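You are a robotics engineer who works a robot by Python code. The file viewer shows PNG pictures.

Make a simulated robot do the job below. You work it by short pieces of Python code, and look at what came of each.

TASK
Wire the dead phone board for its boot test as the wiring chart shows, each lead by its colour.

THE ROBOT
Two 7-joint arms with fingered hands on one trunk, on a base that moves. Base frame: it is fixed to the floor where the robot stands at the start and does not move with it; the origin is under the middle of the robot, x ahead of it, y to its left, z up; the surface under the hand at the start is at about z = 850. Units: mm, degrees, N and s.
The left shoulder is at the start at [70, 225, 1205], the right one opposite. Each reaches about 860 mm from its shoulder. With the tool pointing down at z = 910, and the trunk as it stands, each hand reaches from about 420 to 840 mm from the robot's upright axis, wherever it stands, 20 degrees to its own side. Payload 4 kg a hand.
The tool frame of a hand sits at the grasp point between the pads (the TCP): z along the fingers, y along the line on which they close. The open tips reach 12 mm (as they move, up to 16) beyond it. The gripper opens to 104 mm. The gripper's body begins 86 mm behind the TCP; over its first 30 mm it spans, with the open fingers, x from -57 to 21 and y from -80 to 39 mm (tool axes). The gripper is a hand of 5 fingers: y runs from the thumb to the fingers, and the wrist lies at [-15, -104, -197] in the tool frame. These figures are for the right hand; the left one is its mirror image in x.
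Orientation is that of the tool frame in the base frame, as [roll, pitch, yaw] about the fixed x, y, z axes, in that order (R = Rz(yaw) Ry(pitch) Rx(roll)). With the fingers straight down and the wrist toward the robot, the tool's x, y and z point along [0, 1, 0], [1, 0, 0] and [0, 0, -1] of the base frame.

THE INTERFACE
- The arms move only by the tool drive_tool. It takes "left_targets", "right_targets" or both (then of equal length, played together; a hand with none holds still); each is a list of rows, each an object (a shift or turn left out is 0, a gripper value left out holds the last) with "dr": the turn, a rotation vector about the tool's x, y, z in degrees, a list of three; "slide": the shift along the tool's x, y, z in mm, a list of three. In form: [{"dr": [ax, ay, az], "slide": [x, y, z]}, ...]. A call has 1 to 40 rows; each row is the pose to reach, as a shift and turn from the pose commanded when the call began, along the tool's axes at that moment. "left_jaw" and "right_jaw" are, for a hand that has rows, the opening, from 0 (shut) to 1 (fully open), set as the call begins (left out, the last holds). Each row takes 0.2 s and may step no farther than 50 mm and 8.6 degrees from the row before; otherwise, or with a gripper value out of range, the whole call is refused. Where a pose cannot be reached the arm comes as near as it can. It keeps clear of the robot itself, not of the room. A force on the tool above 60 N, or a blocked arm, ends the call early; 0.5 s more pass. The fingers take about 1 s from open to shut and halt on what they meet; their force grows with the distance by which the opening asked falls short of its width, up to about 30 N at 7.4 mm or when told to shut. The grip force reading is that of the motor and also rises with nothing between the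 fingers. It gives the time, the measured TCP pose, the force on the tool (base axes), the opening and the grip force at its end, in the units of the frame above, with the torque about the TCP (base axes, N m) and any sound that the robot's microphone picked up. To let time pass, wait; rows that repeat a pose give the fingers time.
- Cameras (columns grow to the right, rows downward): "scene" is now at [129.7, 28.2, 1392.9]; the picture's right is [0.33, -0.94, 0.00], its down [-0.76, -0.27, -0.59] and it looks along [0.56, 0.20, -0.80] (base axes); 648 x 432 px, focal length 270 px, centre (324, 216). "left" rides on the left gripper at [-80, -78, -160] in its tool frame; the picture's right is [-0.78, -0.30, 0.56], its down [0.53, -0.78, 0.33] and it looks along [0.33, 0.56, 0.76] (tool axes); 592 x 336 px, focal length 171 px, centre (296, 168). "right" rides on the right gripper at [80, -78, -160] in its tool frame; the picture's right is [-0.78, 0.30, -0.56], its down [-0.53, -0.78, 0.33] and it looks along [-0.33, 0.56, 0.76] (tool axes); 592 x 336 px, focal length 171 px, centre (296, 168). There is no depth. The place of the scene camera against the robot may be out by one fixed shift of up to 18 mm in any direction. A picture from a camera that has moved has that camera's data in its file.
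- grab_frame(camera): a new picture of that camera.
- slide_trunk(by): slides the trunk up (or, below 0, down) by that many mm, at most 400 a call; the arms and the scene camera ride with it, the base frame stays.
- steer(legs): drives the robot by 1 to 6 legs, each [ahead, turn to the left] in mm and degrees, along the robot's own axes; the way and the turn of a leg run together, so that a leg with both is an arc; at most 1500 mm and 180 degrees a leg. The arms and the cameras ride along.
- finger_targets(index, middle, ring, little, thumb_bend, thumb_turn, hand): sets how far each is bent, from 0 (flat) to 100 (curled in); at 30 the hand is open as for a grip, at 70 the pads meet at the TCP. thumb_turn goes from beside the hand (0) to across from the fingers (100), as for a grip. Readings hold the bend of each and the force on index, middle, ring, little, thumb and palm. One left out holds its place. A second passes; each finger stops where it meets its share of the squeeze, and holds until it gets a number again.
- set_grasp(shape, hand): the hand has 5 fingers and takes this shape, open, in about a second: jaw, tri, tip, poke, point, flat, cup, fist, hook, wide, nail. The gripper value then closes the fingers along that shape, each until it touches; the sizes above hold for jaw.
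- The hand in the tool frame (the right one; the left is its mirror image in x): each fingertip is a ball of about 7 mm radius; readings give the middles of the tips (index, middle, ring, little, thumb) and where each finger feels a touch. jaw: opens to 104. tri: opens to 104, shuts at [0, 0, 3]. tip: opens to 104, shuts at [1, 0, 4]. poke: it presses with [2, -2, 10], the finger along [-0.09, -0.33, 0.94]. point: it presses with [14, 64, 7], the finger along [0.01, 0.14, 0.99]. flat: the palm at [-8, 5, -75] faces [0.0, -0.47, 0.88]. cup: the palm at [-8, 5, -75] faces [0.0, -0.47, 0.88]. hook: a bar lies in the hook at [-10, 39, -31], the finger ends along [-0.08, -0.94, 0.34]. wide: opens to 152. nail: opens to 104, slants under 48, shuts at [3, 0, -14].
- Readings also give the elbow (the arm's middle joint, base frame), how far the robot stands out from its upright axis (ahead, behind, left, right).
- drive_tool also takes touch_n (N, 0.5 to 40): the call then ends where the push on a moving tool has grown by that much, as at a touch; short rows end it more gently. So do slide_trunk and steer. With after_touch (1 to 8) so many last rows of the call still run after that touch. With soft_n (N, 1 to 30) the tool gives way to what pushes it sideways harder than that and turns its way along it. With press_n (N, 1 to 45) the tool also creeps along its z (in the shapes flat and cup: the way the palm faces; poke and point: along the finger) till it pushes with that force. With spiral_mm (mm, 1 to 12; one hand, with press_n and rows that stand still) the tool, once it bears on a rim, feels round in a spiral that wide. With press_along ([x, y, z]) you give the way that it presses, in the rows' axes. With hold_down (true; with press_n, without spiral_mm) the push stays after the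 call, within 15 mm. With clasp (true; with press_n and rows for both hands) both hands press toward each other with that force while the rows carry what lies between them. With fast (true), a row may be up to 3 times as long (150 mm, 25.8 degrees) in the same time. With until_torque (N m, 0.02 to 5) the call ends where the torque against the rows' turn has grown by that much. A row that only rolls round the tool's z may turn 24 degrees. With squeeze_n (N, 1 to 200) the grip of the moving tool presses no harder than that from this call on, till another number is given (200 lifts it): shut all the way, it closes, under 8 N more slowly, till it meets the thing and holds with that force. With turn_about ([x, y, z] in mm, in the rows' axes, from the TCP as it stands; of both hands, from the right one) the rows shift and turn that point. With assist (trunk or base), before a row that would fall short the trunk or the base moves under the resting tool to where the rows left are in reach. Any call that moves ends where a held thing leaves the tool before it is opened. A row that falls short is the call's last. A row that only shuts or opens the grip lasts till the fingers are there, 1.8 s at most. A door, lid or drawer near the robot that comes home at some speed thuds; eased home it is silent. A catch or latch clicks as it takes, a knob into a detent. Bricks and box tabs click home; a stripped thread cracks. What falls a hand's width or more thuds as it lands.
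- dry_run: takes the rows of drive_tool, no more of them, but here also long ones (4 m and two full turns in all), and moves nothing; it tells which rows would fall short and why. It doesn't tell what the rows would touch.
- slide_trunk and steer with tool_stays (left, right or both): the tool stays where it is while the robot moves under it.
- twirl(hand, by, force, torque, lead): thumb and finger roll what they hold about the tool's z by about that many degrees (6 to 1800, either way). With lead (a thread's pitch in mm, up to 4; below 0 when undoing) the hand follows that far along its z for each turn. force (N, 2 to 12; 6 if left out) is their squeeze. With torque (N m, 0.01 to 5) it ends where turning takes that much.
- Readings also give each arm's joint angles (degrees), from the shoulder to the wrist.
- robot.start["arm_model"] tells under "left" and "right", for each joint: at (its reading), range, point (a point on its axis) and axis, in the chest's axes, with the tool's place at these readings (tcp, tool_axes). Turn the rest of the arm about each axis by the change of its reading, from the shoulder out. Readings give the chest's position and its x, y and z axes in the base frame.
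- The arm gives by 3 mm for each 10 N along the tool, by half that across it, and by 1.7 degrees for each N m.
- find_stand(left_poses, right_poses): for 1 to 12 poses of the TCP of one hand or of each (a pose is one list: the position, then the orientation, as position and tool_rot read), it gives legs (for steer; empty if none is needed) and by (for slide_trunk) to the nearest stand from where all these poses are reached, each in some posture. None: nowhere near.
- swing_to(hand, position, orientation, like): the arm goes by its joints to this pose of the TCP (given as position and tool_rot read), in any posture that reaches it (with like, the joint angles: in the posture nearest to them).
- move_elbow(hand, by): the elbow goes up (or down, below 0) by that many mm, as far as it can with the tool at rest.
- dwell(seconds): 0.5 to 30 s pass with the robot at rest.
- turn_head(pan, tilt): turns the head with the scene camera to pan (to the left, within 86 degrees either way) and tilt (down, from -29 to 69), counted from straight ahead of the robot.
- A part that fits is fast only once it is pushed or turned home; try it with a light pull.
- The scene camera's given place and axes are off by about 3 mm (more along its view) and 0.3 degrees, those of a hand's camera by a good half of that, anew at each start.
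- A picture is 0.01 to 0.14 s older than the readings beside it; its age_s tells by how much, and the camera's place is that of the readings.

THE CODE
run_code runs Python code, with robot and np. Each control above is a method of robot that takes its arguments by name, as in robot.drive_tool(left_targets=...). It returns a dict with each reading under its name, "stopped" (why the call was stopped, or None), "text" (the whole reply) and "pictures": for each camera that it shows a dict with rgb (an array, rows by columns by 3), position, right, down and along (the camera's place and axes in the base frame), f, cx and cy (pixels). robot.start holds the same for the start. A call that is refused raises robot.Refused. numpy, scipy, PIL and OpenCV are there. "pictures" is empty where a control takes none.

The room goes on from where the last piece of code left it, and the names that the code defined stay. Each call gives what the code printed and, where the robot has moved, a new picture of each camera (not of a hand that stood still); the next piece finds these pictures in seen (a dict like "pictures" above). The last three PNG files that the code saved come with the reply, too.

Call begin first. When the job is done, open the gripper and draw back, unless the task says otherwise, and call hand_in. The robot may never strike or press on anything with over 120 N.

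Request:
begin()

```text
The code runs in /workdir/runs/start0.
t: 0.0
left_position: [400.4, 465.8, 1203.2]
left_tool_rot: [180.0, 0.0, 89.9]
left_wrist_force: [0.6, -0.1, 0.3]
left_moment: [-0.04, 0.0, -0.02]
left_finger_gap: 103.6
left_grip_force: 0.0
left_shape: jaw
left_bend: [30.0, 30.0, 30.0, 30.0, 30.0, 97.0]
left_finger forces: [0.0, 0.0, 0.0, 0.1, 0.0, 0.0]
left_fingertips: [[-6.3, 57.6, 3.4], [11.3, 59.6, 3.8], [28.0, 60.7, 0.3], [42.8, 57.0, -18.9], [0.7, -59.2, 1.6]]
left_joint angles: [-2.1, 84.5, 46.2, 111.4, 88.5, -97.9, 17.5]
left_elbow: [80.1, 554.3, 1183.9]
right_position: [439.7, 38.6, 1206.1]
right_tool_rot: [180.0, 0.0, 90.0]
right_wrist_force: [-0.6, 0.1, -0.4]
right_moment: [0.02, 0.02, 0.01]
right_finger_gap: 103.4
right_grip_force: 0.1
right_shape: jaw
right_bend: [30.0, 30.0, 30.0, 30.0, 30.0, 97.0]
right_finger forces: [0.0, 0.0, 0.0, 0.0, 0.0, 0.0]
right_fingertips: [[5.7, 57.3, 3.1], [-11.0, 58.9, 3.7], [-27.5, 59.5, 0.5], [-42.8, 56.4, -19.4], [-0.1, -59.8, 2.0]]
right_joint angles: [102.7, 9.0, -65.4, 107.0, 71.0, -115.2, 88.4]
right_elbow: [389.9, -259.6, 1284.4]
trunk travel left (down, up): [-700.0, 240.0]
robot x, y, heading: [-2.0, -0.6, -0.1]
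stands out: [515.0, 270.0, 618.0, 326.0]
chest position: [0.7, 1.6, 1205.3]
chest axes: [[1.0, 0.0, -0.0002], [0.0, 1.0, -0.0002], [0.0002, 0.0002, 1.0]]
head pan, tilt: [19.5, 53.6]
at 0 s; pictures: scene, right, left
```

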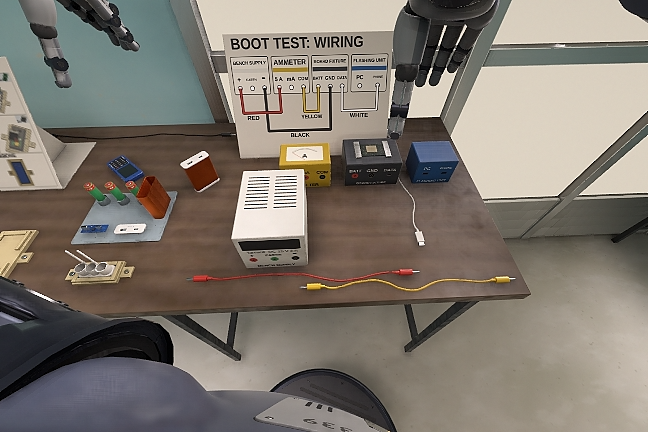

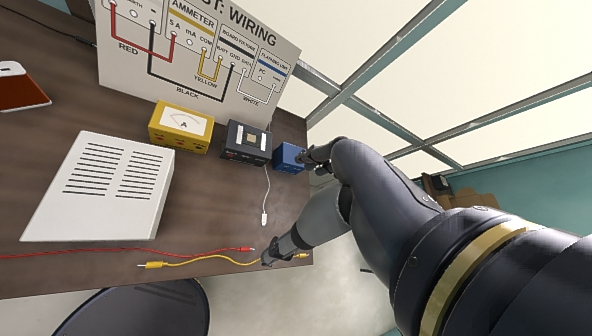

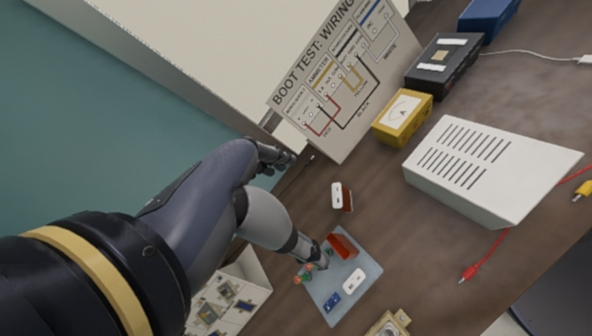

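```python
import numpy as np, cv2
from PIL import Image
print(robot.start.keys())
print(robot.start['arm_model'])
P=robot.start['pictures']
for k,v in P.items():
    print(k,{a:(np.round(b,3) if a!='rgb' else b.shape) for a,b in v.items()})
def crop(p,box,s,name):
    im=Image.fromarray(p['rgb']).crop(box)
    im=im.resize((int(im.width*s),int(im.height*s)),Image.LANCZOS); im.save(name)
crop(P['scene'],(200,20,480,200),5,'a.png')
crop(P['scene'],(170,130,540,320),4,'b.png')
crop(P['right'],(0,0,340,300),4,'c.png')
```

```text
dict_keys(['stopped', 'text', 't', 'left_position', 'left_tool_rot', 'left_wrist_force', 'left_moment', 'left_finger_gap', 'left_grip_force', 'left_shape', 'left_bend', 'left_finger forces', 'left_fingertips', 'left_joint angles', 'left_elbow', 'right_position', 'right_tool_rot', 'right_wrist_force', 'right_moment', 'right_finger_gap', 'right_grip_force', 'right_shape', 'right_bend', 'right_finger forces', 'right_fingertips', 'right_joint angles', 'right_elbow', 'trunk travel left (down, up)', 'robot x, y, heading', 'stands out', 'chest position', 'chest axes', 'head pan, tilt', 'pictures', 'arm_model'])
{'left': {'at': [-2.15, 84.52, 46.16, 111.39, 88.55, -97.93, 17.5], 'range': [[-66.0, 170.0], [-23.0, 147.0], [-147.0, 147.0], [2.0, 144.0], [-164.0, 164.0], [-115.0, 115.0], [-172.0, 172.0]], 'point': [[69.8, 154.7, 0.1], [69.8, 224.7, 0.1], [69.5, 323.3, -9.3], [83.0, 554.6, -17.4], [154.7, 544.0, 53.2], [296.1, 480.9, 196.2], [329.2, 480.9, 152.3]], 'axis': [[0.0, -1.0, -0.0002], [0.9993, 0.0, -0.0373], [0.0036, -0.9955, 0.0952], [0.6951, -0.0659, -0.7159], [-0.6707, 0.2991, -0.6788], [-0.2412, -0.9533, -0.1818], [-0.6022, 0.0001, 0.7984]], 'slides': [False, False, False, False, False, False, False], 'tcp': [400.6, 466.0, -1.0], 'tool_axes': [[0.0012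, 1.0, 0.0007], [1.0, -0.0012, 0.0004], [0.0004, 0.0007, -1.0]]}, 'right': {'at': [102.67, 9.0, -65.38, 107.0, 70.96, -115.17, 88.43], 'range': [[-66.0, 170.0], [-23.0, 147.0], [-147.0, 147.0], [2.0, 144.0], [-164.0, 164.0], [-115.0, 115.0], [-172.0, 172.0]], 'point': [[69.8, -155.3, 0.0], [69.8, -225.3, 0.0], [165.2, -240.8, 21.5], [388.7, -259.0, 80.3], [384.0, -167.0, 122.3], [334.2, 23.6, 197.2], [367.3, 23.7, 153.3]], 'axis': [[0.0, -1.0, -0.0002], [0.2195, 0.0002, -0.9756], [0.9636, -0.1566, 0.2168], [-0.2632, -0.4116, 0.8725], [-0.2364, 0.9044, 0.3553], [0.7983, -0.0277, 0.6016], [0.6018, 0.0008, -0.7986]], 'slides': [False, False, False, False, False, False, False], 'tcp': [438.6, 38.8, -0.1], 'tool_axes': [[-0.0002, 1.0, 0.0008], [1.0, 0.0002, 0.0], [0.0, 0.0008, -1.0]]}}
scene {'position': array([ 129.7,   28.2, 1392.9]), 'right': array([ 0.334, -0.943,  0.   ]), 'down': array([-0.758, -0.269, -0.594]), 'along': array([ 0.56 ,  0.198, -0.805]), 'f': np.float64(269.8), 'cx': np.float64(324.0), 'cy': np.float64(216.0), 'age_s': np.float64(0.024), 'rgb': (432, 648, 3)}
right {'position': array([ 361.5,  118.4, 1364.6]), 'right': array([ 0.298, -0.775,  0.557]), 'down': array([-0.777, -0.536, -0.33 ]), 'along': array([ 0.554, -0.335, -0.762]), 'f': np.float64(170.6), 'cx': np.float64(296.0), 'cy': np.float64(168.0), 'age_s': np.float64(0.045), 'rgb': (336, 592, 3)}
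left {'position': array([ 324.1,  386.4, 1363.8]), 'right': array([-0.297, -0.775, -0.558]), 'down': array([-0.776,  0.536, -0.333]), 'along': array([ 0.557,  0.334, -0.76 ]), 'f': np.float64(170.6), 'cx': np.float64(296.0), 'cy': np.float64(168.0), 'age_s': np.float64(0.033), 'rgb': (336, 592, 3)}
at 0 s; pictures: a.png, b.png, c.png
```

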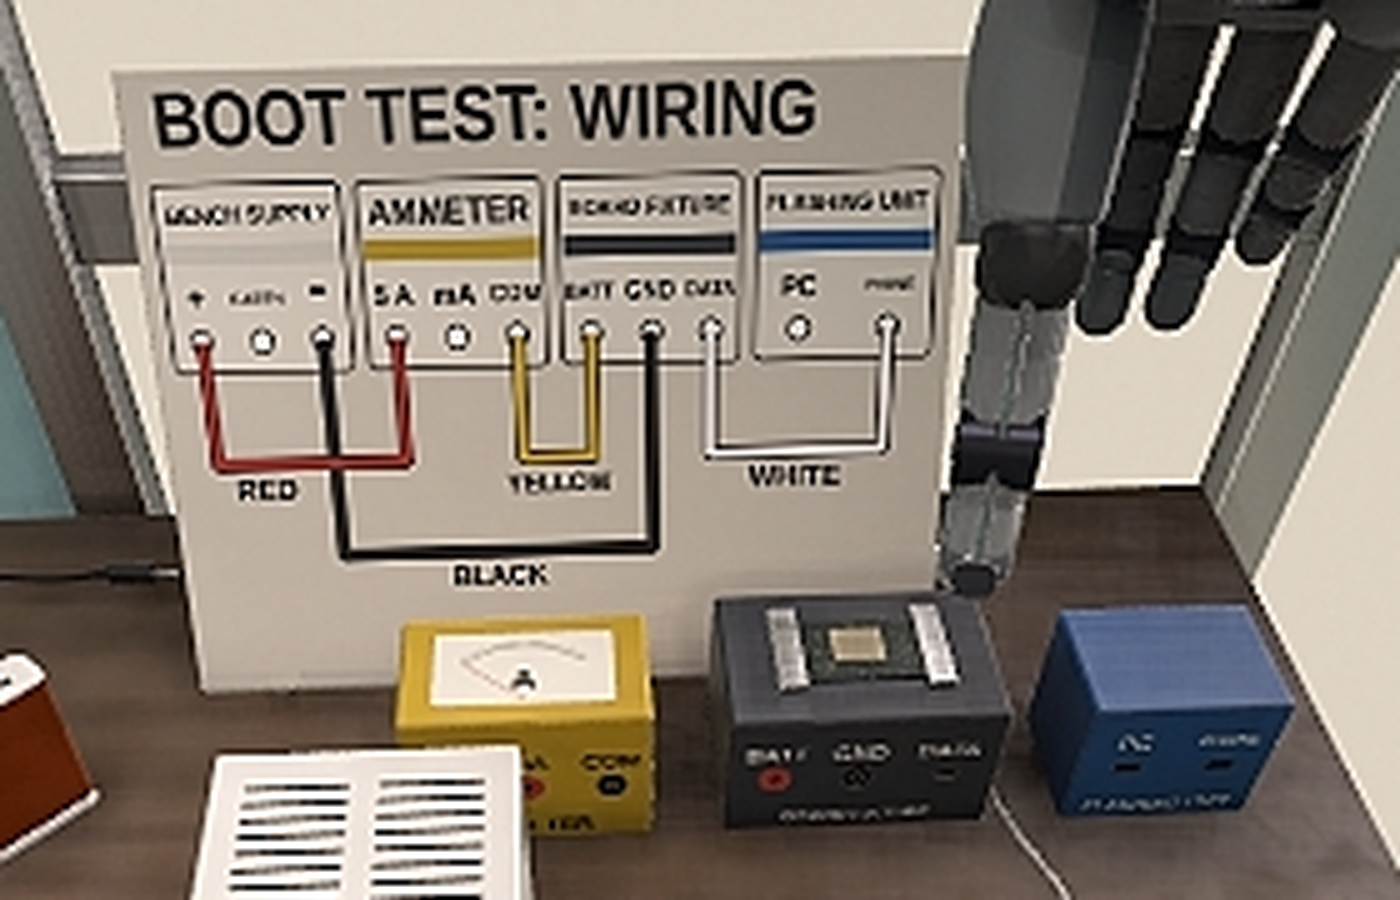

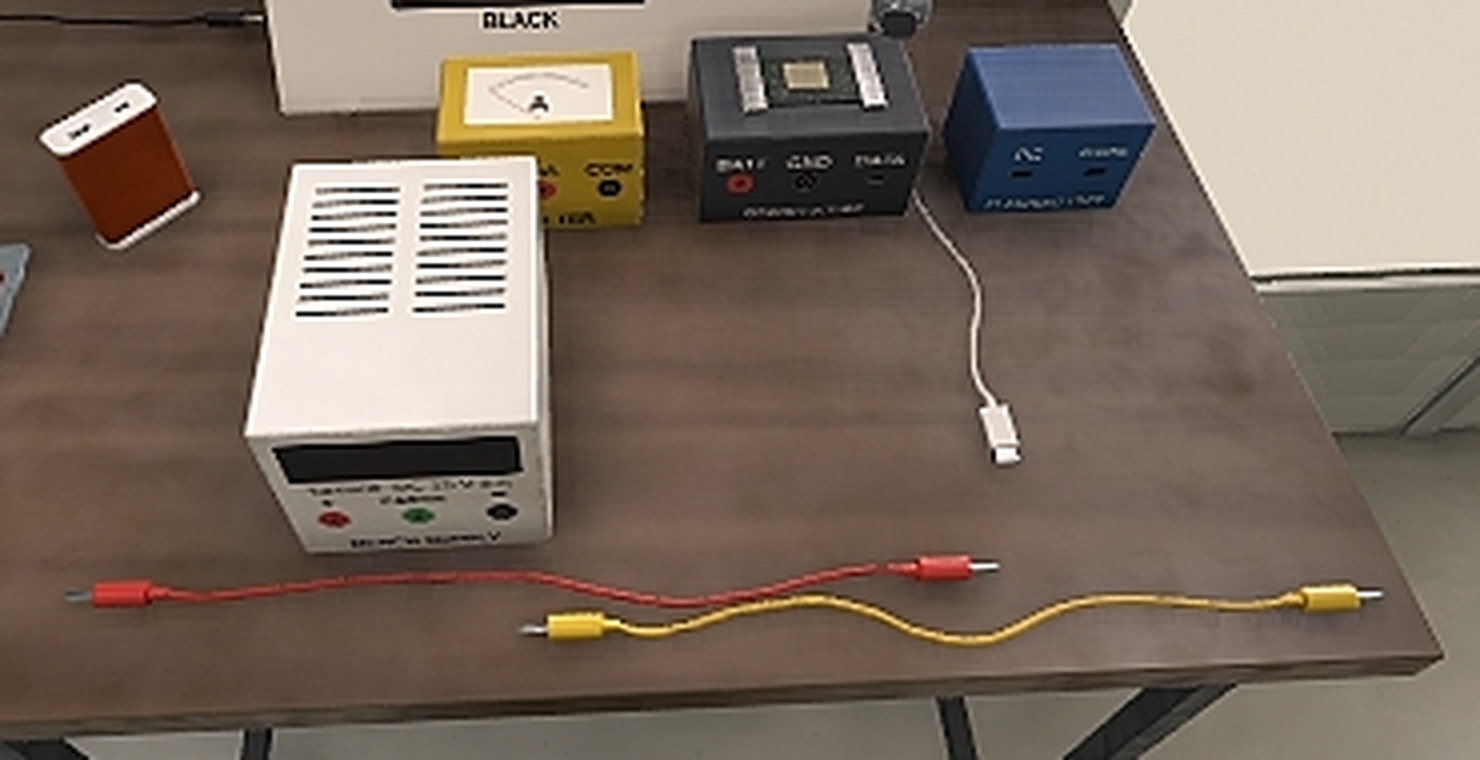

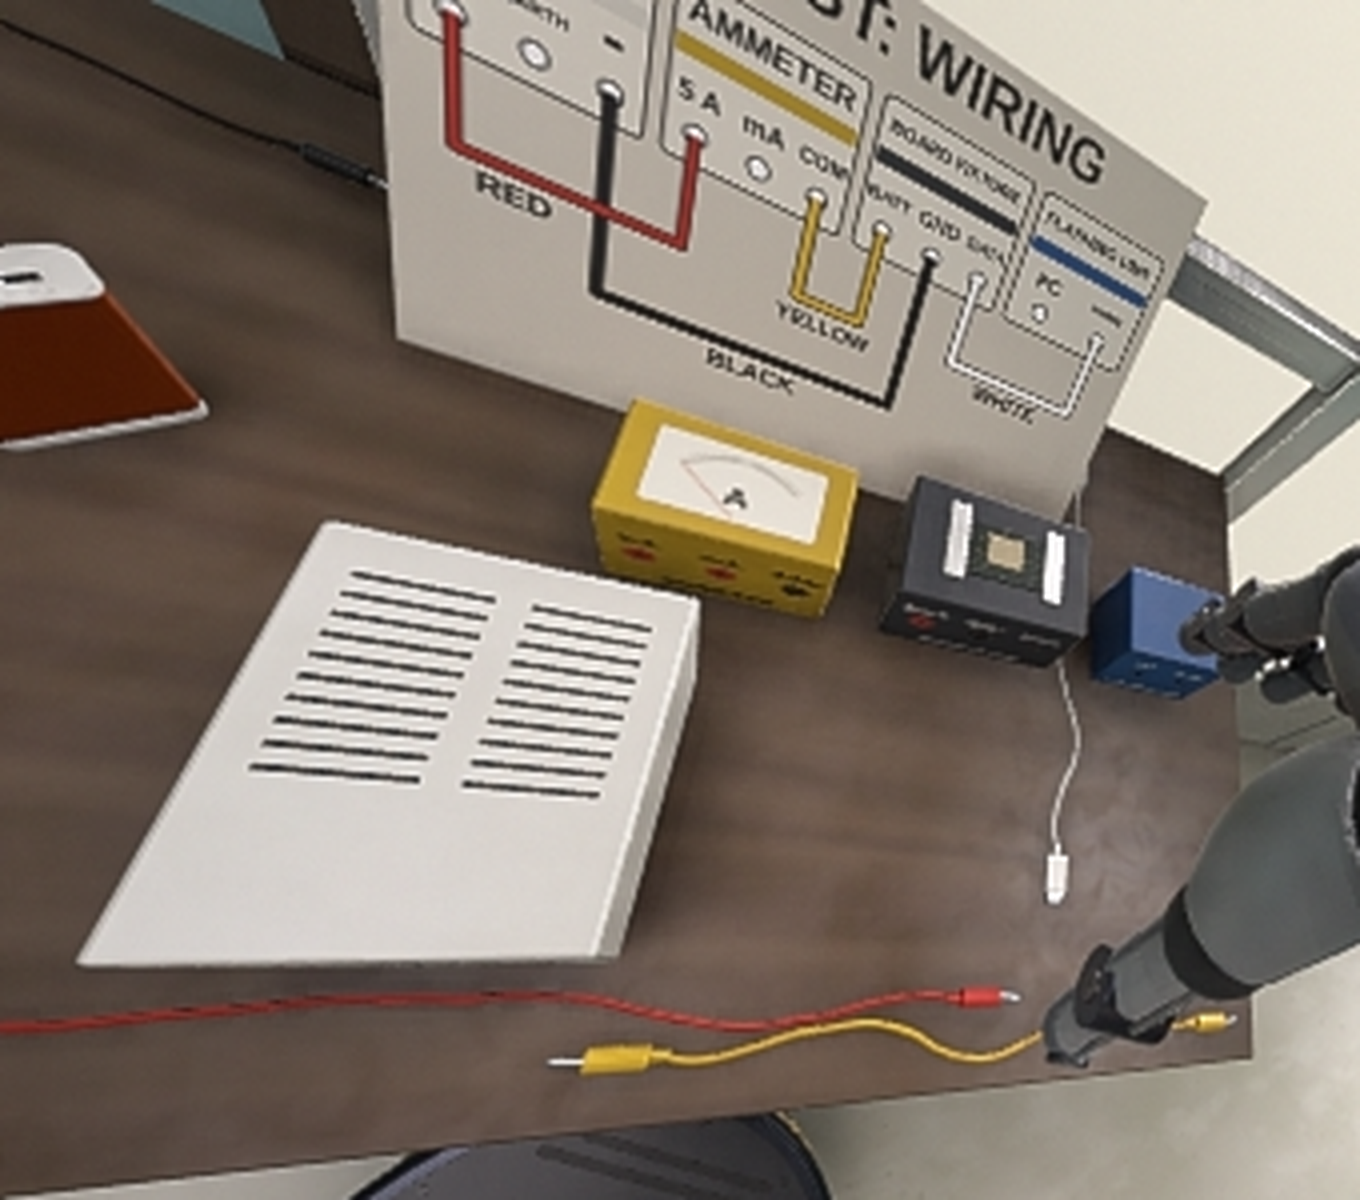

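```python
from scipy.spatial.transform import Rotation as Rot
np.set_printoptions(precision=1,suppress=True,linewidth=150)
def ray(p,u,v):
    d=np.array(p['along'])+np.array(p['right'])*(u-p['cx'])/p['f']+np.array(p['down'])*(v-p['cy'])/p['f']
    return np.array(p['position'],float),d/np.linalg.norm(d)
def onz(p,u,v,z=850):
    o,d=ray(p,u,v); return o+d*(z-o[2])/d[2]
def proj(p,X):
    q=np.array(X,float)-p['position']; z=q@p['along']
    return np.array([p['cx']+p['f']*(q@p['right'])/z,p['cy']+p['f']*(q@p['down'])/z])
def tri(*obs):
    A=np.zeros((3,3));b=np.zeros(3);R=[]
    for p,u,v in obs:
        o,d=ray(p,u,v);M=np.eye(3)-np.outer(d,d);A+=M;b+=M@o;R.append((M,o))
    X=np.linalg.solve(A,b);return X,[round(float(np.linalg.norm(M@(X-o))),1) for M,o in R]
S0=P['scene']
for n,(u,v) in dict(edgeR=(530,294),edgeL=(170,311),backR=(441,118),backL=(100,128),supFL=(246,268),supFR=(308,265),amFR=(331,186),fixFL=(345,185),fixFR=(396,183),flFL=(412,183),flFR=(448,182),chartL=(240,158),redL=(200,278.5),redR=(405.5,272),yelL=(314,286.5),yelR=(502,279.5),usb=(419.5,238),blk=(226,135)).items():
    print(n,onz(S0,u,v))
r=robot.turn_head(pan=50,tilt=45)
print(r['text'])
S1=robot.grab_frame(camera='scene')['pictures']['scene']
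crop(S1,(0,0,648,432),2,'a.png')
r=robot.turn_head(pan=0,tilt=45)
S2=robot.grab_frame(camera='scene')['pictures']['scene']
crop(S2,(0,0,648,432),2,'b.png')
```

```text
edgeR [ 460.8 -305.1  850. ]
edgeL [184.3 371.7 850. ]
backR [1033.   -75.9  850. ]
backL [600.2 977.3 850. ]
supFL [316.8 275.6 850. ]
supFR [368.9 150.3 850. ]
amFR [609.3 177.9 850. ]
fixFL [625.6 143.  850. ]
fixFR [679.6  13.  850. ]
flFL [694.3 -28.4 850. ]
flFR [ 731.3 -121.4  850. ]
chartL [625.7 468.8 850. ]
redL [262.4 356.1 850. ]
redR [424.  -55.1 850. ]
yelL [327.1 120.3 850. ]
yelR [ 475.5 -251.8  850. ]
usb [521.7 -72.  850. ]
blk [706.8 566.6 850. ]
t: 1.4
left_position: [400.4, 465.8, 1203.2]
left_tool_rot: [180.0, 0.0, 89.9]
left_wrist_force: [0.1, 0.5, -0.4]
left_moment: [-0.02, 0.02, 0.0]
left_finger_gap: 103.6
left_grip_force: 0.1
left_shape: jaw
left_bend: [30.0, 30.0, 30.0, 30.0, 30.0, 97.0]
left_finger forces: [0.0, 0.0, 0.0, 0.1, 0.1, 0.0]
left_fingertips: [[-6.3, 57.6, 3.4], [11.3, 59.6, 3.8], [28.0, 60.7, 0.3], [42.8, 57.0, -18.9], [0.7, -59.2, 1.6]]
left_joint angles: [-2.1, 84.5, 46.2, 111.4, 88.5, -97.9, 17.5]
left_elbow: [80.1, 554.3, 1183.9]
right_position: [439.7, 38.5, 1206.1]
right_tool_rot: [180.0, 0.0, 90.0]
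right_wrist_force: [0.6, 0.2, -0.7]
right_moment: [0.04, 0.03, -0.02]
right_finger_gap: 103.4
right_grip_force: 0.0
right_shape: jaw
right_bend: [30.0, 30.0, 30.0, 30.0, 30.0, 97.0]
right_finger forces: [0.1, 0.0, 0.0, 0.0, 0.0, 0.1]
right_fingertips: [[5.7, 57.3, 3.1], [-11.0, 58.9, 3.7], [-27.5, 59.5, 0.5], [-42.8, 56.4, -19.4], [-0.1, -59.8, 2.0]]
right_joint angles: [102.7, 9.0, -65.4, 107.0, 71.0, -115.2, 88.4]
right_elbow: [389.9, -259.6, 1284.4]
trunk travel left (down, up): [-700.0, 240.0]
robot x, y, heading: [-2.0, -0.6, -0.1]
stands out: [515.0, 270.0, 618.0, 326.0]
chest position: [0.7, 1.6, 1205.3]
chest axes: [[1.0, 0.0, -0.0001], [0.0, 1.0, -0.0002], [0.0001, 0.0002, 1.0]]
head pan, tilt: [50.0, 44.9]
at 3 s; pictures: scene, a.png, b.png
```

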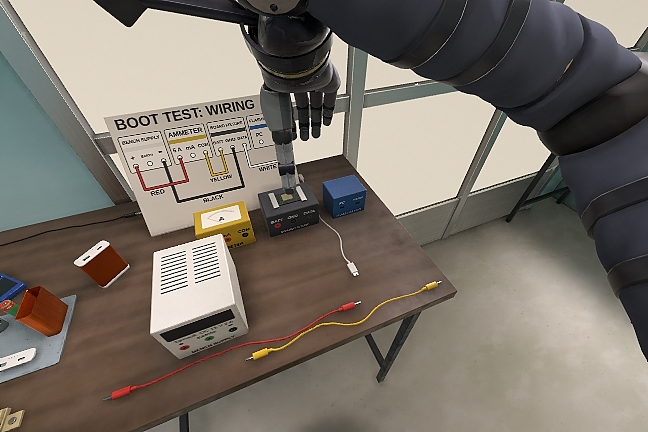

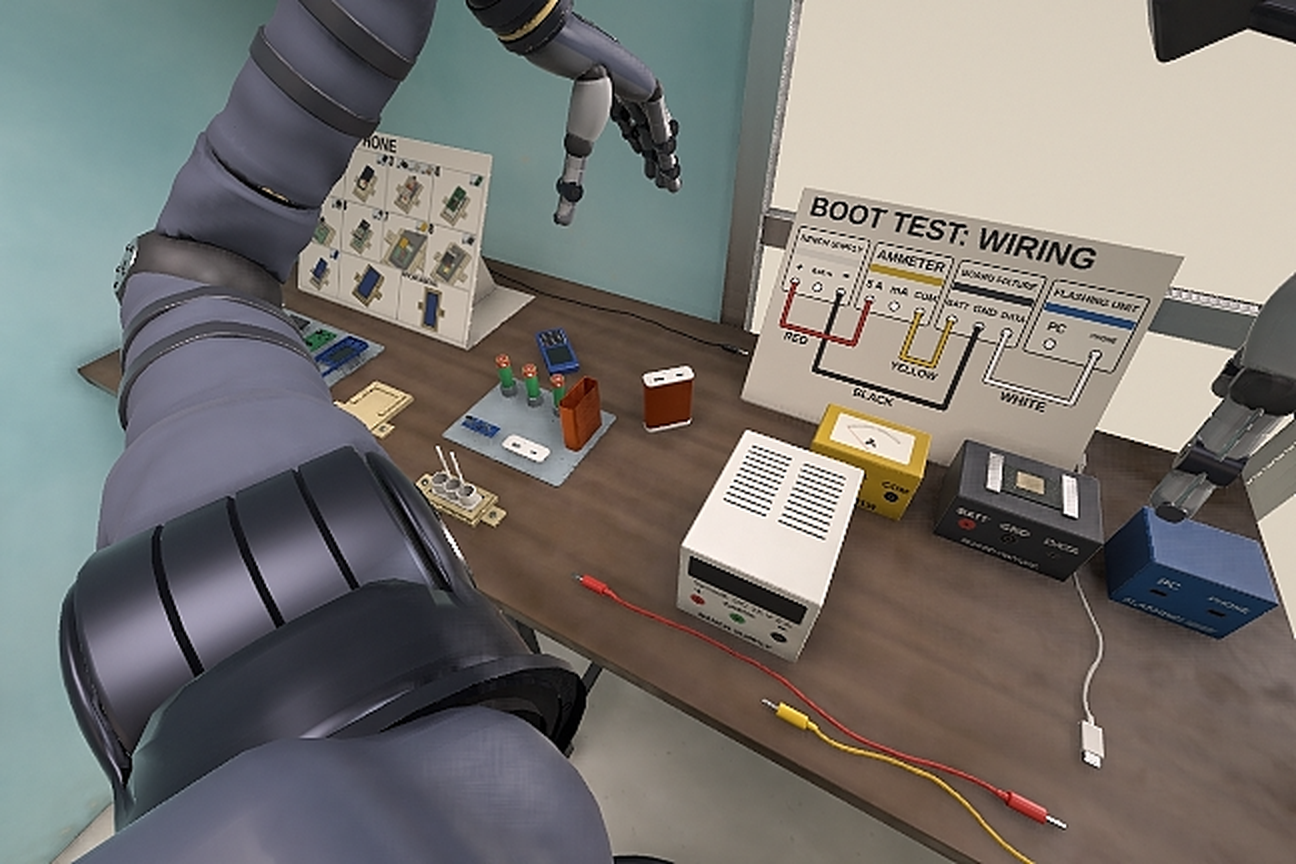

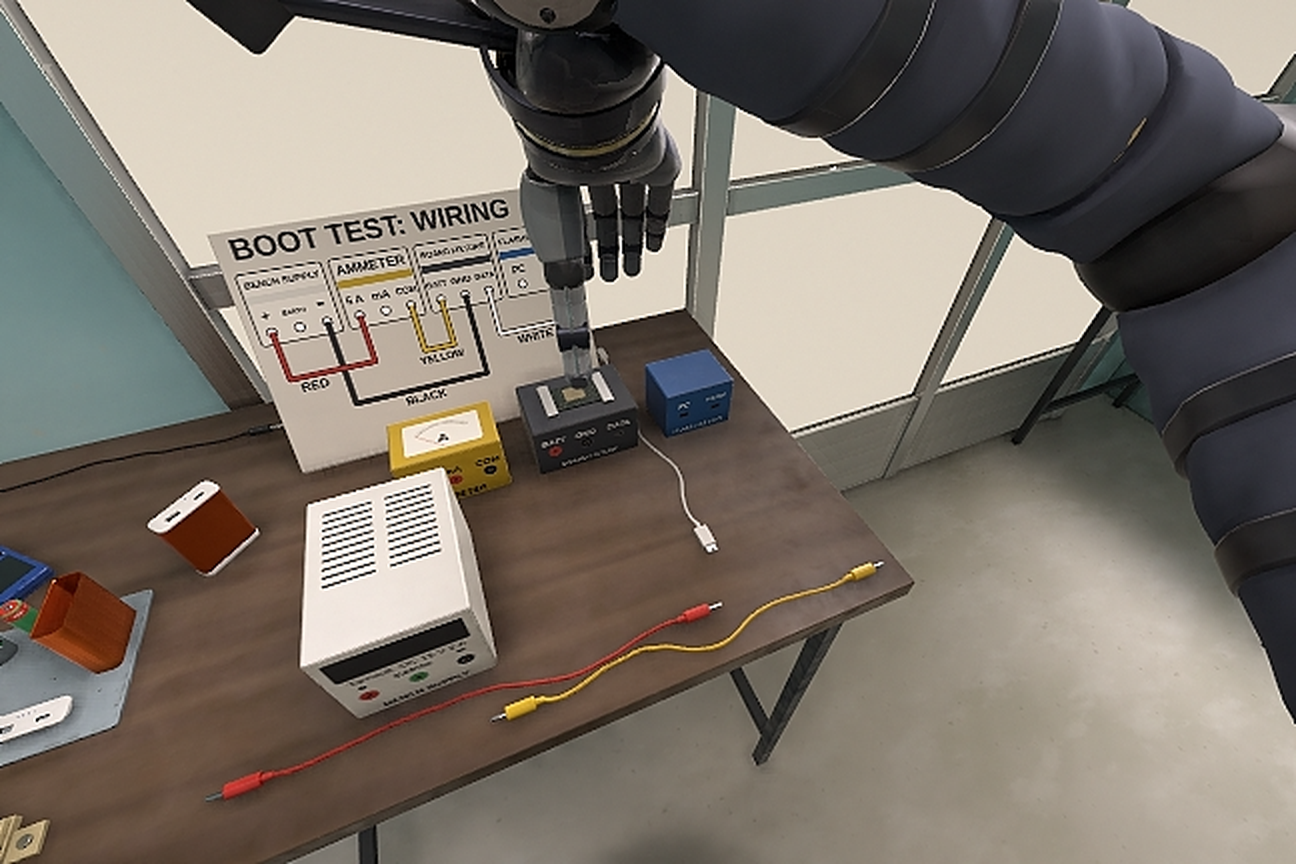

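```python
TH=np.radians(22.2)
RT=np.array([[np.cos(TH),-np.sin(TH),0],[np.sin(TH),np.cos(TH),0],[0,0,1]])  # table->base
def toT(X): return RT.T@np.array(X,float)
def toB(X): return RT@np.array(X,float)
R0=P['right'];L0=P['left']
for n,o in dict(supTFL=[(S0,231.5,238.5),(R0,19.5,241),(S2,150,333)],supTBL=[(S0,243.3,171),(R0,81.5,130.5),(S2,153.5,252)],supTBR=[(S0,304,169),(R0,175,149.5),(S2,222,233.5)],amTFL=[(S0,279.3,165),(R0,148,125.5),(S2,195.5,234)],amTFR=[(S0,331,163.7),(R0,210,143)],com=[(S0,322.3,177),(R0,199,147.3),(S2,245,234.5)],batt=[(S0,354.8,175.7),(R0,230.3,155.3),(S2,277.7,225.5)],yelL=[(S0,314,286.7),(R0,154,264.8),(S2,260.5,354)]).items():
    X,e=tri(*o);print(n,toT(X),e)
for sh in ['tip','nail','tri']:
    r=robot.set_grasp(shape=sh,hand='right')
    print(sh,r['right_fingertips'],r['right_bend'],r['right_finger_gap'])
    r=robot.drive_tool(right_targets=[{}]*5,right_jaw=0.13)
    print(sh,r['right_fingertips'],r['right_bend'],r['right_finger_gap'])
    crop(r['pictures']['scene'],(200,0,400,240),4,sh+'.png')
```

```text
supTFL [383.4 125.4 994.7] [0.2, 0.7, 0.9]
supTBL [ 537.6  121.8 1005. ] [0.7, 1.3, 0.7]
supTBR [ 540.6    0.4 1001.9] [1.3, 2.3, 1.3]
amTFL [595.8  58.1 965.7] [0.6, 1.2, 0.8]
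amTFR [590.5 -57.8 968.8] [2.7, 2.7]
com [596.4 -39.2 921.2] [1.5, 2.6, 1.2]
batt [ 594.6 -117.5  922.5] [2.4, 4.9, 2.6]
yelL [337.1 -10.4 876.3] [2.3, 3.2, 1.0]
tip [[-0.1, 58.1, 2.3], [-9.3, -3.8, -45.1], [-24.0, -8.1, -51.6], [-37.2, -9.4, -56.7], [-0.1, -59.8, 2.0]] [30.0, 92.0, 93.0, 93.0, 30.0, 97.0] 103.3
tip [[0.4, 13.7, 4.7], [-9.1, -2.8, -47.4], [-25.3, -6.9, -55.2], [-35.7, -7.8, -62.0], [-0.3, -15.2, 2.9]] [65.0, 93.0, 95.0, 96.0, 65.0, 100.0] 14.7
Traceback (most recent call last):
  File "code3", line 14, in <module>
    crop(r['pictures']['scene'],(200,0,400,240),4,sh+'.png')
         ~~~~~~~~~~~~~^^^^^^^^^
KeyError: 'scene'
at 7 s; pictures: scene, right
```

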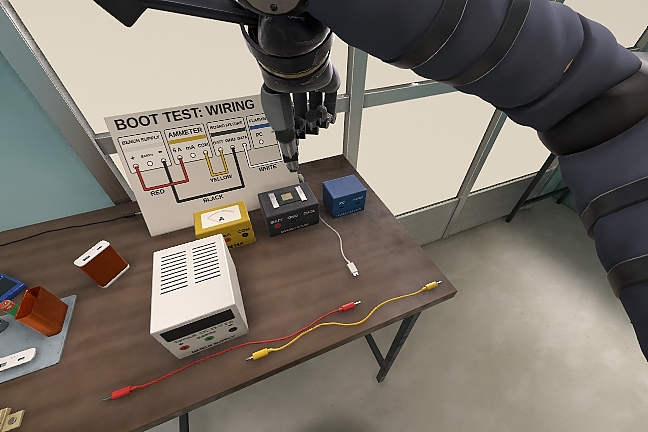

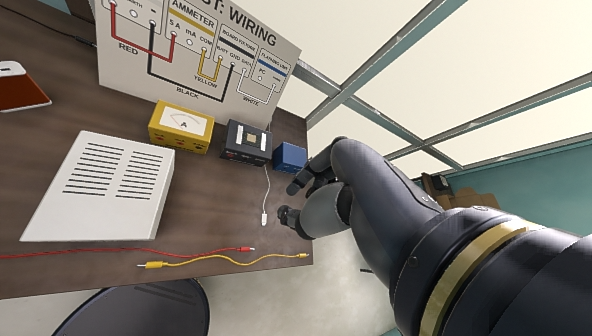

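```python
ST={}
def upd(r):
    for k,v in r.items():
        if k not in('pictures','text'): ST[k]=v
    return r
upd(r)
def pose(h):
    return np.array(ST[h+'_position'],float),Rot.from_euler('xyz',ST[h+'_tool_rot'],degrees=True).as_matrix()
def grab(c): return robot.grab_frame(camera=c)['pictures'][c]
def head(p,t): return upd(robot.turn_head(pan=p,tilt=t))
for sh in ['nail','tri']:
    r=robot.set_grasp(shape=sh,hand='right')
    print(sh,r['right_fingertips'],r['right_bend'],r['right_finger_gap'])
    r=upd(robot.drive_tool(right_targets=[{}]*5,right_jaw=0.13))
    print(sh,r['right_fingertips'],r['right_bend'],r['right_finger_gap'])
upd(robot.set_grasp(shape='tip',hand='right'))
ims=[]
for p,t in [(86,35),(-86,35),(-40,55),(10,69)]:
    head(p,t);ims.append(grab('scene')['rgb'])
Image.fromarray(np.vstack([np.hstack(ims[:2]),np.hstack(ims[2:])])).save('a.png')
```

```text
nail [[-0.7, 57.3, 3.1], [-9.1, -2.8, -47.4], [-25.3, -6.9, -55.2], [-35.7, -7.8, -62.0], [0.5, -59.0, 1.4]] [31.0, 93.0, 95.0, 96.0, 31.0, 97.0] 97.9
nail [[3.3, 13.6, -14.1], [-9.1, -2.8, -47.4], [-24.3, -6.5, -55.2], [-35.7, -8.1, -60.4], [2.2, -15.5, -15.1]] [73.0, 93.0, 95.0, 96.0, 50.0, 100.0] 13.5
tri [[7.4, 56.5, 3.8], [-10.0, 53.6, 3.5], [-24.3, -6.5, -55.2], [-35.7, -8.1, -60.4], [0.0, -57.8, 2.3]] [32.0, 34.0, 95.0, 96.0, 33.0, 97.0] 94.8
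tri [[8.3, 13.7, 4.2], [-9.4, 13.5, 3.7], [-24.3, -6.5, -55.2], [-37.1, -8.5, -61.6], [-0.1, -14.9, 3.4]] [65.0, 65.0, 95.0, 96.0, 65.0, 100.0] 13.6
at 24 s; pictures: scene, right, a.png
```

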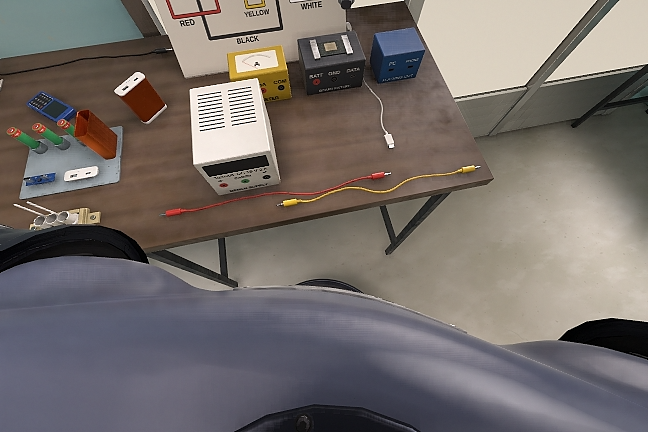

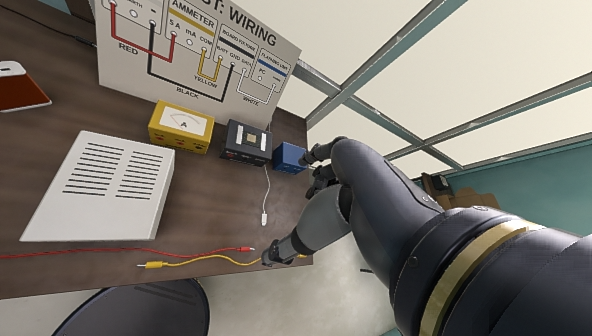

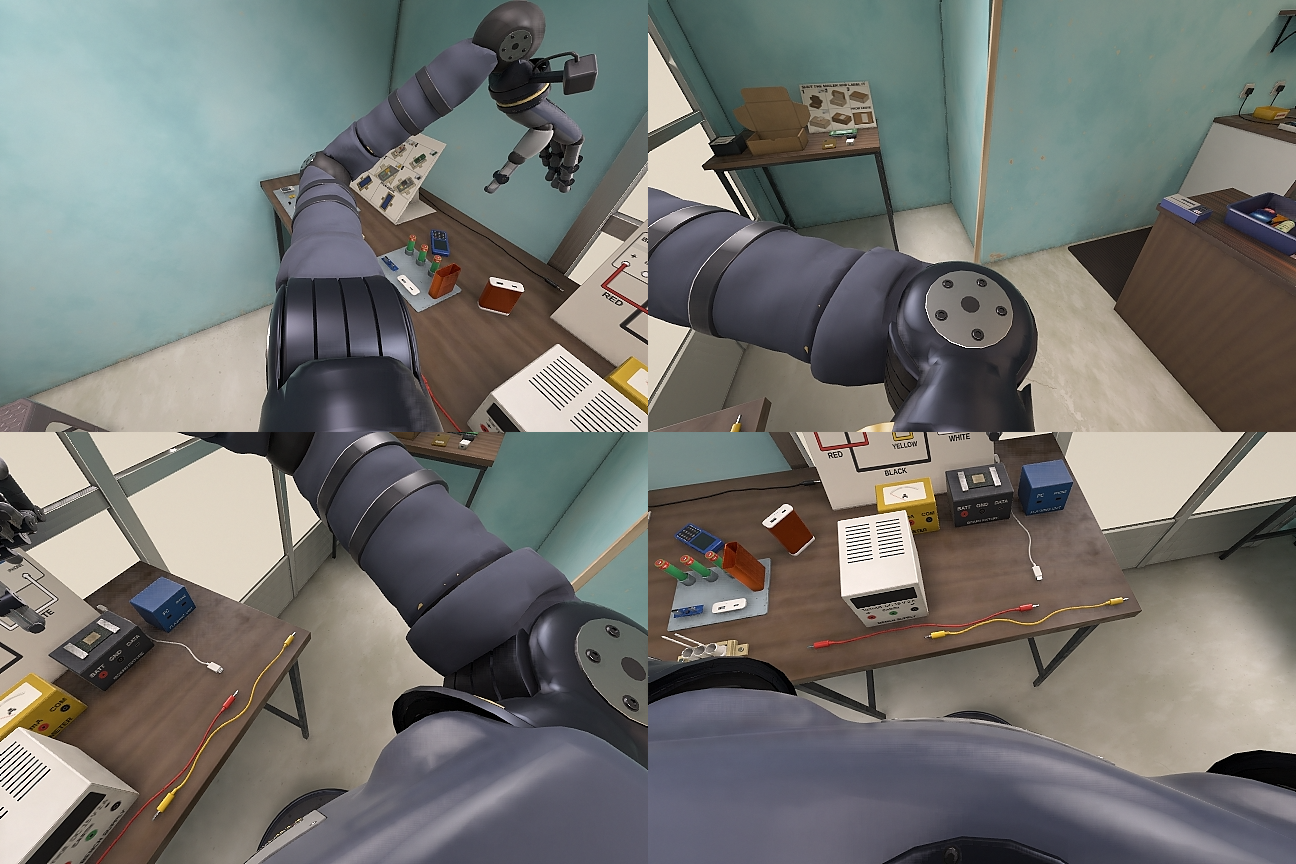

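```python
head(-86,35);Q=grab('scene')
for uv in [(467,310),(577,431),(330,260),(100,350)]: print(uv,toT(onz(Q,*uv,z=0)))
head(86,35);Q=grab('scene')
for uv in [(30,400),(270,312),(5,400)]: print(uv,toT(onz(Q,*uv,z=0)))
head(19.5,53.6)
AM=robot.start['arm_model']
def fk(h,q,full=False):
    m=AM[h];R=np.eye(3);t=np.zeros(3);pts=[];axs=[]
    for i in range(7):
        p=np.array(m['point'][i]);a=np.array(m['axis'][i]);a=a/np.linalg.norm(a)
        pts.append(R@p+t);axs.append(R@a)
        Ri=Rot.from_rotvec(a*np.radians(q[i]-m['at'][i])).as_matrix()
        t=R@(p-Ri@p)+t;R=R@Ri
    P_=R@np.array(m['tcp'])+t;RR=R@np.array(m['tool_axes']).T
    return (P_,RR,np.array(pts),np.array(axs)) if full else (P_,RR)
def ik(h,p,R,q0,it=80,center=0.0):
    rg=np.array(AM[h]['range']);q=np.array(q0,float);lo=rg[:,0]+2;hi=rg[:,1]-2
    for k in range(it):
        P_,RR,pts,axs=fk(h,q,True)
        e=np.r_[p-P_,200*Rot.from_matrix(R@RR.T).as_rotvec()]
        if np.linalg.norm(e)<0.3 and (center==0 or k>40):break
        J=np.vstack([np.cross(axs,P_-pts).T,200*axs.T])
        act=np.ones(7)
        for _ in range(3):
            Ja=J*act;Jp=Ja.T@np.linalg.inv(Ja@Ja.T+100*np.eye(6))
            dq=np.degrees(Jp@e)
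            if center and k<40:
                x=(q-rg.mean(1))/(rg[:,1]-rg[:,0])*2
                dq+=(np.eye(7)-Jp@Ja)@(-center*x**3*act)
            bad=((q<=lo+1e-6)&(dq<0))|((q>=hi-1e-6)&(dq>0))
            if not (bad*act).any():break
            act[bad]=0
        dq*=min(1,15/max(1e-6,abs(dq).max()));q=np.clip(q+dq*act,lo,hi)
    return q,np.linalg.norm(e)
for h in AM: print(h,fk(h,[0]*7,True))
print(ST['chest position'],ST['chest axes'])
```

```text
(467, 310) [-1140.4  -821.7     0. ]
(577, 431) [-1151.7  -179.9     0. ]
(330, 260) [ -482.2 -1494.      0. ]
(100, 350) [  919.8 -1229.9     0. ]
(30, 400) [-900.4 1162.2    0. ]
(270, 312) [ 243.2 1128.6    0. ]
(5, 400) [-1005.   1213.6     0. ]
left (array([  34.6,  210.1, -860.2]), array([[-0. ,  0.8, -0.6],
       [ 1. ,  0. ,  0. ],
       [ 0. , -0.6, -0.8]]), array([[  69.8,  154.7,    0.1],
       [  69.8,  224.7,    0.1],
       [  69.9,  224.8,  -98.9],
       [  89.9,  224.9, -329.9],
       [  69.9,  224.9, -429.1],
       [  69.9,  224.9, -639.9],
       [  69.9,  224.9, -694.9]]), array([[ 0., -1., -0.],
       [ 1., -0.,  0.],
       [-0., -0.,  1.],
       [ 0., -1., -0.],
       [-0., -0.,  1.],
       [ 0., -1., -0.],
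       [-0., -0.,  1.]]))
right (array([  34.6, -210.3, -860.4]), array([[ 0. ,  0.8, -0.6],
       [ 1. ,  0. ,  0. ],
       [ 0. , -0.6, -0.8]]), array([[  69.8, -155.3,    0. ],
       [  69.8, -225.3,   -0. ],
       [  69.9, -225.3,  -99. ],
       [  89.9, -225.2, -330. ],
       [  69.9, -225.2, -429.2],
       [  69.9, -225.3, -640. ],
       [  70. , -225.3, -695. ]]), array([[ 0., -1., -0.],
       [-1.,  0., -0.],
       [ 0.,  0., -1.],
       [ 0., -1., -0.],
       [ 0.,  0., -1.],
       [-0., -1., -0.],
       [ 0.,  0., -1.]]))
[0.7, 1.6, 1205.3] [[1.0, 0.0, -0.0001], [0.0, 1.0, -0.0002], [0.0001, 0.0002, 1.0]]
at 34 s; pictures: scene
```

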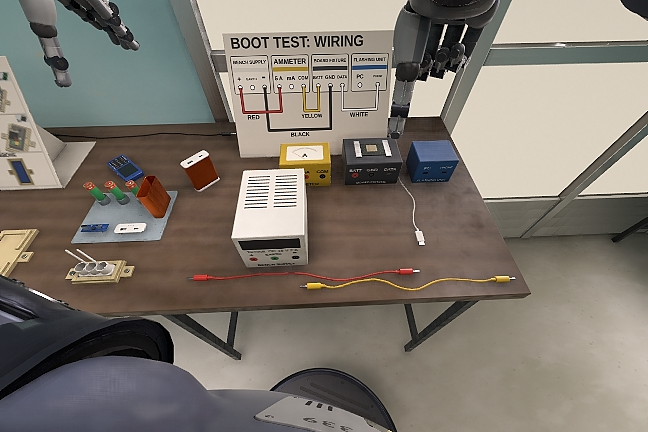

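```python
def brief(r,hs=('left','right')):
    s='t=%.0f stop=%s'%(r['t'],r['stopped'])
    for h in hs:
        p,R=poseT(h)
        s+='\n %s p=%s rpy=%s F=%s gap=%.1f ff=%s q=%s'%(h,p,Rot.from_matrix(R).as_euler('xyz',degrees=True),toT(r[h+'_wrist_force']),r[h+'_finger_gap'],r[h+'_finger forces'],np.round(r[h+'_joint angles']).astype(int))
    print(s)
def poseT(h):
    p,R=pose(h);return toT(p),RT.T@R
def baseT():
    x,y,hd=ST['robot x, y, heading'];p=toT([x,y,0]);return np.array([p[0],p[1],hd-np.degrees(TH)])
def camT(p):
    q=dict(p)
    for k in('position','right','down','along'): q[k]=toT(p[k])
    return q
def shot(c): return camT(grab(c))
r=upd(robot.steer(legs=[[-120,0],[0,22.2]]))
brief(r);print(baseT(),r['text'])
head(0,50)
```

```text
t=39 stop=None
 left p=[ 296.2  507.6 1204. ] rpy=[180.    0.   89.4] F=[-0.7  0.5 -0.2] gap=103.8 ff=[0.0, 0.0, 0.0, 0.0, 0.0, 0.0] q=[ -2  84  46 112  88 -98  18]
 right p=[ 330.5   79.1 1205.1] rpy=[180.   -0.1  89.6] F=[-0.4 -0.4 -1. ] gap=89.8 ff=[0.1, 0.1, 0.0, 0.1, 0.0, 0.1] q=[ 103    9  -65  107   71 -115   88]
[-109.8   45.8   -0.5] t: 39.0
left_position: [82.5, 581.9, 1204.0]
left_tool_rot: [-180.0, 0.0, 111.6]
left_wrist_force: [-0.8, 0.2, -0.2]
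left_moment: [-0.03, -0.04, -0.01]
left_finger_gap: 103.8
left_grip_force: 0.1
left_shape: jaw
left_bend: [30.0, 30.0, 30.0, 30.0, 30.0, 97.0]
left_finger forces: [0.0, 0.0, 0.0, 0.0, 0.0, 0.0]
left_fingertips: [[-6.3, 57.6, 3.4], [11.3, 59.6, 3.8], [28.0, 60.7, 0.3], [42.8, 57.0, -18.9], [0.7, -59.2, 1.6]]
left_joint angles: [-2.1, 84.5, 46.1, 111.5, 88.5, -98.0, 17.5]
left_elbow: [-244.5, 546.3, 1187.5]
right_position: [276.1, 198.1, 1205.1]
right_tool_rot: [180.0, -0.1, 111.8]
right_wrist_force: [-0.2, -0.5, -1.0]
right_moment: [-0.01, 0.0, -0.02]
right_finger_gap: 89.8
right_grip_force: 0.0
right_shape: tip
right_bend: [32.0, 93.0, 95.0, 96.0, 35.0, 97.0]
right_finger forces: [0.1, 0.1, 0.0, 0.1, 0.0, 0.1]
right_fingertips: [[0.1, 58.0, 1.7], [-8.8, -3.6, -46.4], [-24.3, -6.5, -55.2], [-37.1, -8.5, -61.6], [0.2, -59.9, 1.0]]
right_joint angles: [102.7, 9.0, -65.3, 106.9, 71.0, -115.2, 88.4]
right_elbow: [340.7, -97.6, 1286.9]
trunk travel left (down, up): [-700.0, 240.0]
robot x, y, heading: [-119.0, 0.9, 21.7]
stands out: [505.0, 270.0, 619.0, 325.0]
chest position: [-118.0, 0.5, 1205.0]
chest axes: [[0.9294, 0.369, 0.0002], [-0.3689, 0.9294, -0.0008], [-0.0005, 0.0007, 1.0]]
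head pan, tilt: [19.5, 53.7]
at 40 s; pictures: scene, right, left
```

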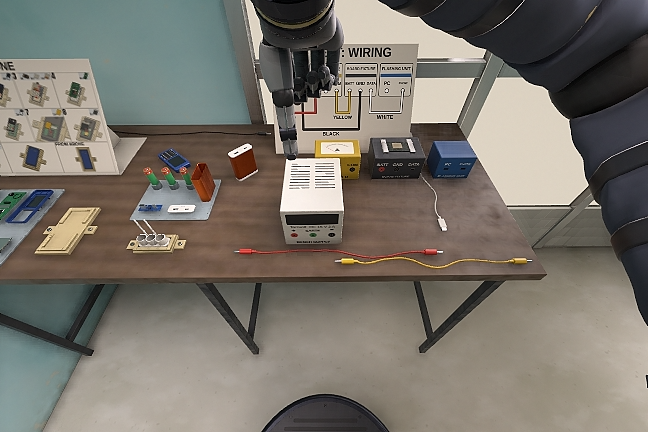

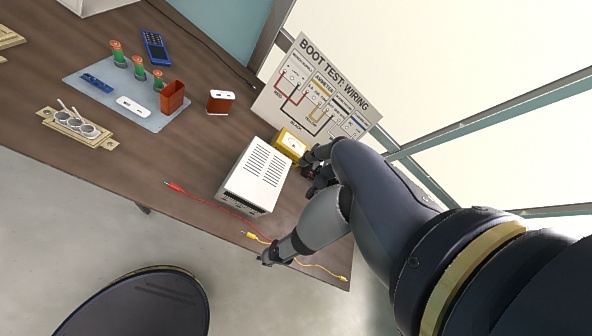

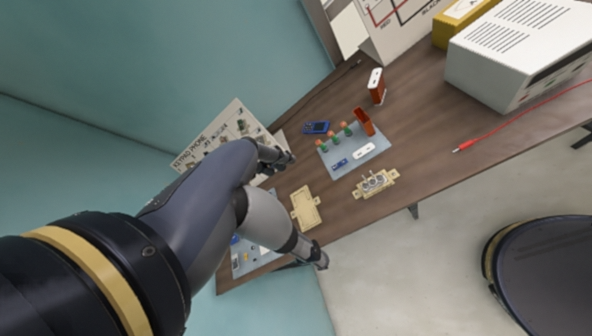

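```python
def chestT():
    return toT(ST['chest position']),RT.T@np.array(ST['chest axes']).T
def Rz(d): return Rot.from_euler('z',d,degrees=True).as_matrix()
def Rx(d): return Rot.from_euler('x',d,degrees=True).as_matrix()
def Ry(d): return Rot.from_euler('y',d,degrees=True).as_matrix()
RD=np.array([[0,1,0],[1,0,0],[0,0,-1.]]).T   # fingers down, y ahead
rng=np.random.default_rng(0)
def margin(h,q):
    rg=np.array(AM[h]['range']);return np.minimum(q-rg[:,0],rg[:,1]-q).min()
def iks(h,p,R,ch=None,n=12):
    c,Rc=ch if ch is not None else chestT()
    rg=np.array(AM[h]['range']);out=[]
    for i in range(n):
        q0=np.array([20,30,0,80,0,0,0.])+rng.normal(size=7)*[25,20,30,15,80,50,90]
        q,e=ik(h,Rc.T@(np.array(p,float)-c),Rc.T@R,np.clip(q0,rg[:,0]+5,rg[:,1]-5),center=20)
        if e<1 and all(abs(q-o).max()>25 for o in out): out.append(q)
    return sorted(out,key=lambda q:-margin(h,q))
ch=(np.array([-110,0,1205.]),np.eye(3))
for nm,R in dict(A0=Rz(-90)@RD,A20=Ry(-20)@Rz(-90)@RD,B0=Rz(90)@RD,B30=Ry(-30)@Rz(90)@RD).items():
    for p in [(370,60,900),(590,-40,900),(590,-300,900)]:
        for q in iks('right',p,R,ch)[:3]:
            pts=fk('right',q,True)[2]
            print(nm,p,np.round(q),round(margin('right',q)),'elb',pts[3]+ch[0],'wr',pts[5]+ch[0])
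```

```text
A0 (370, 60, 900) [  84.  -14. -103.   64.   82. -113.  167.] 2 elb [ 273.2 -126.9 1168.1] wr [ 355.   164.3 1097.4]
A0 (590, -300, 900) [  85.   12. -108.   33. -111.   90.  -66.] 25 elb [ 284.4 -277.3 1170.4] wr [ 575.1 -195.6 1097.3]
A0 (590, -300, 900) [ 65.  -7.  15.  33. -54. -94.  85.] 16 elb [ 264.7 -190.1 1082.3] wr [ 575.  -195.6 1097.3]
A0 (590, -300, 900) [  70.   10.  -51.   33.   14. -100.  102.] 15 elb [ 272.5 -265.7 1105.5] wr [ 575.  -195.6 1097.3]
A20 (370, 60, 900) [  94.  -17. -118.   77.  -94.  101.    9.] 6 elb [ 270.3 -112.7 1219.4] wr [ 288.5  164.4 1080.3]
A20 (370, 60, 900) [  98.  -19. -122.   78.   90.  -97. -170.] 2 elb [ 265.9 -104.2 1235.3] wr [ 287.6  164.  1080.2]
A20 (590, -40, 900) [ 66. -20. -35.  26. -17. -96. 127.] 3 elb [ 244.7  -99.3 1094.3] wr [ 508.3   64.3 1080.3]
A20 (590, -40, 900) [ 65. -21. -32.  26. 160.  96. -53.] 2 elb [ 243.3  -97.1 1093.3] wr [ 508.4   64.3 1080.3]
A20 (590, -300, 900) [  88.   26. -111.   64. -122.   82.  -36.] 33 elb [ 263.7 -354.2 1187. ] wr [ 508.5 -195.6 1080.3]
A20 (590, -300, 900) [ 46.  -1.  -4.  64. -36. -93.  93.] 22 elb [ 211.7 -217.6  991. ] wr [ 508.4 -195.6 1080.3]
A20 (590, -300, 900) [ 49. -18.  25.  64. 117.  79. -99.] 5 elb [ 211.9 -133.4 1011.9] wr [ 508.5 -195.6 1080.3]
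B0 (370, 60, 900) [ 60.  19. -69.  92.  78. -66. -27.] 42 elb [ 239.9 -315.7 1054.4] wr [ 384.9  -44.4 1097.3]
B0 (370, 60, 900) [ 68.  21. -79.  92. -96.  59. 154.] 18 elb [ 252.8 -325.3 1089. ] wr [ 385.   -44.4 1097.3]
B0 (370, 60, 900) [ 110.    7. -137.   92.  -17.   19.  114.] 10 elb [ 275.  -251.5 1301.1] wr [ 385.   -44.4 1097.3]
B30 (370, 60, 900) [ 53.  24. -72. 112.  40. -60. -18.] 32 elb [ 210.2 -340.9 1022.7] wr [ 284.3  -44.4 1078.3]
B30 (590, -40, 900) [ 70.  22. -78.  64. -91.  43. 112.] 45 elb [ 256.8 -330.2 1104.5] wr [ 504.4 -144.4 1078.4]
B30 (590, -40, 900) [ 59.  17. -53.  64.  71. -55. -71.] 40 elb [ 240.2 -305.4 1049.2] wr [ 504.3 -144.4 1078.3]
B30 (590, -300, 900) [ 67.  43. -68.  55. -68.  57.  75.] 53 elb [ 197.  -435.6 1111.3] wr [ 504.4 -404.4 1078.4]
B30 (590, -300, 900) [  54.   35.  -34.   55.   86.  -70. -102.] 45 elb [ 194.4 -404.4 1056. ] wr [ 504.2 -404.4 1078.4]
B30 (590, -300, 900) [  49.   24.   -8.   55.   63.  -82. -106.] 33 elb [ 202.7 -355.1 1022.2] wr [ 504.2 -404.4 1078.4]
at 40 s; pictures: none, as the robot has not moved
```

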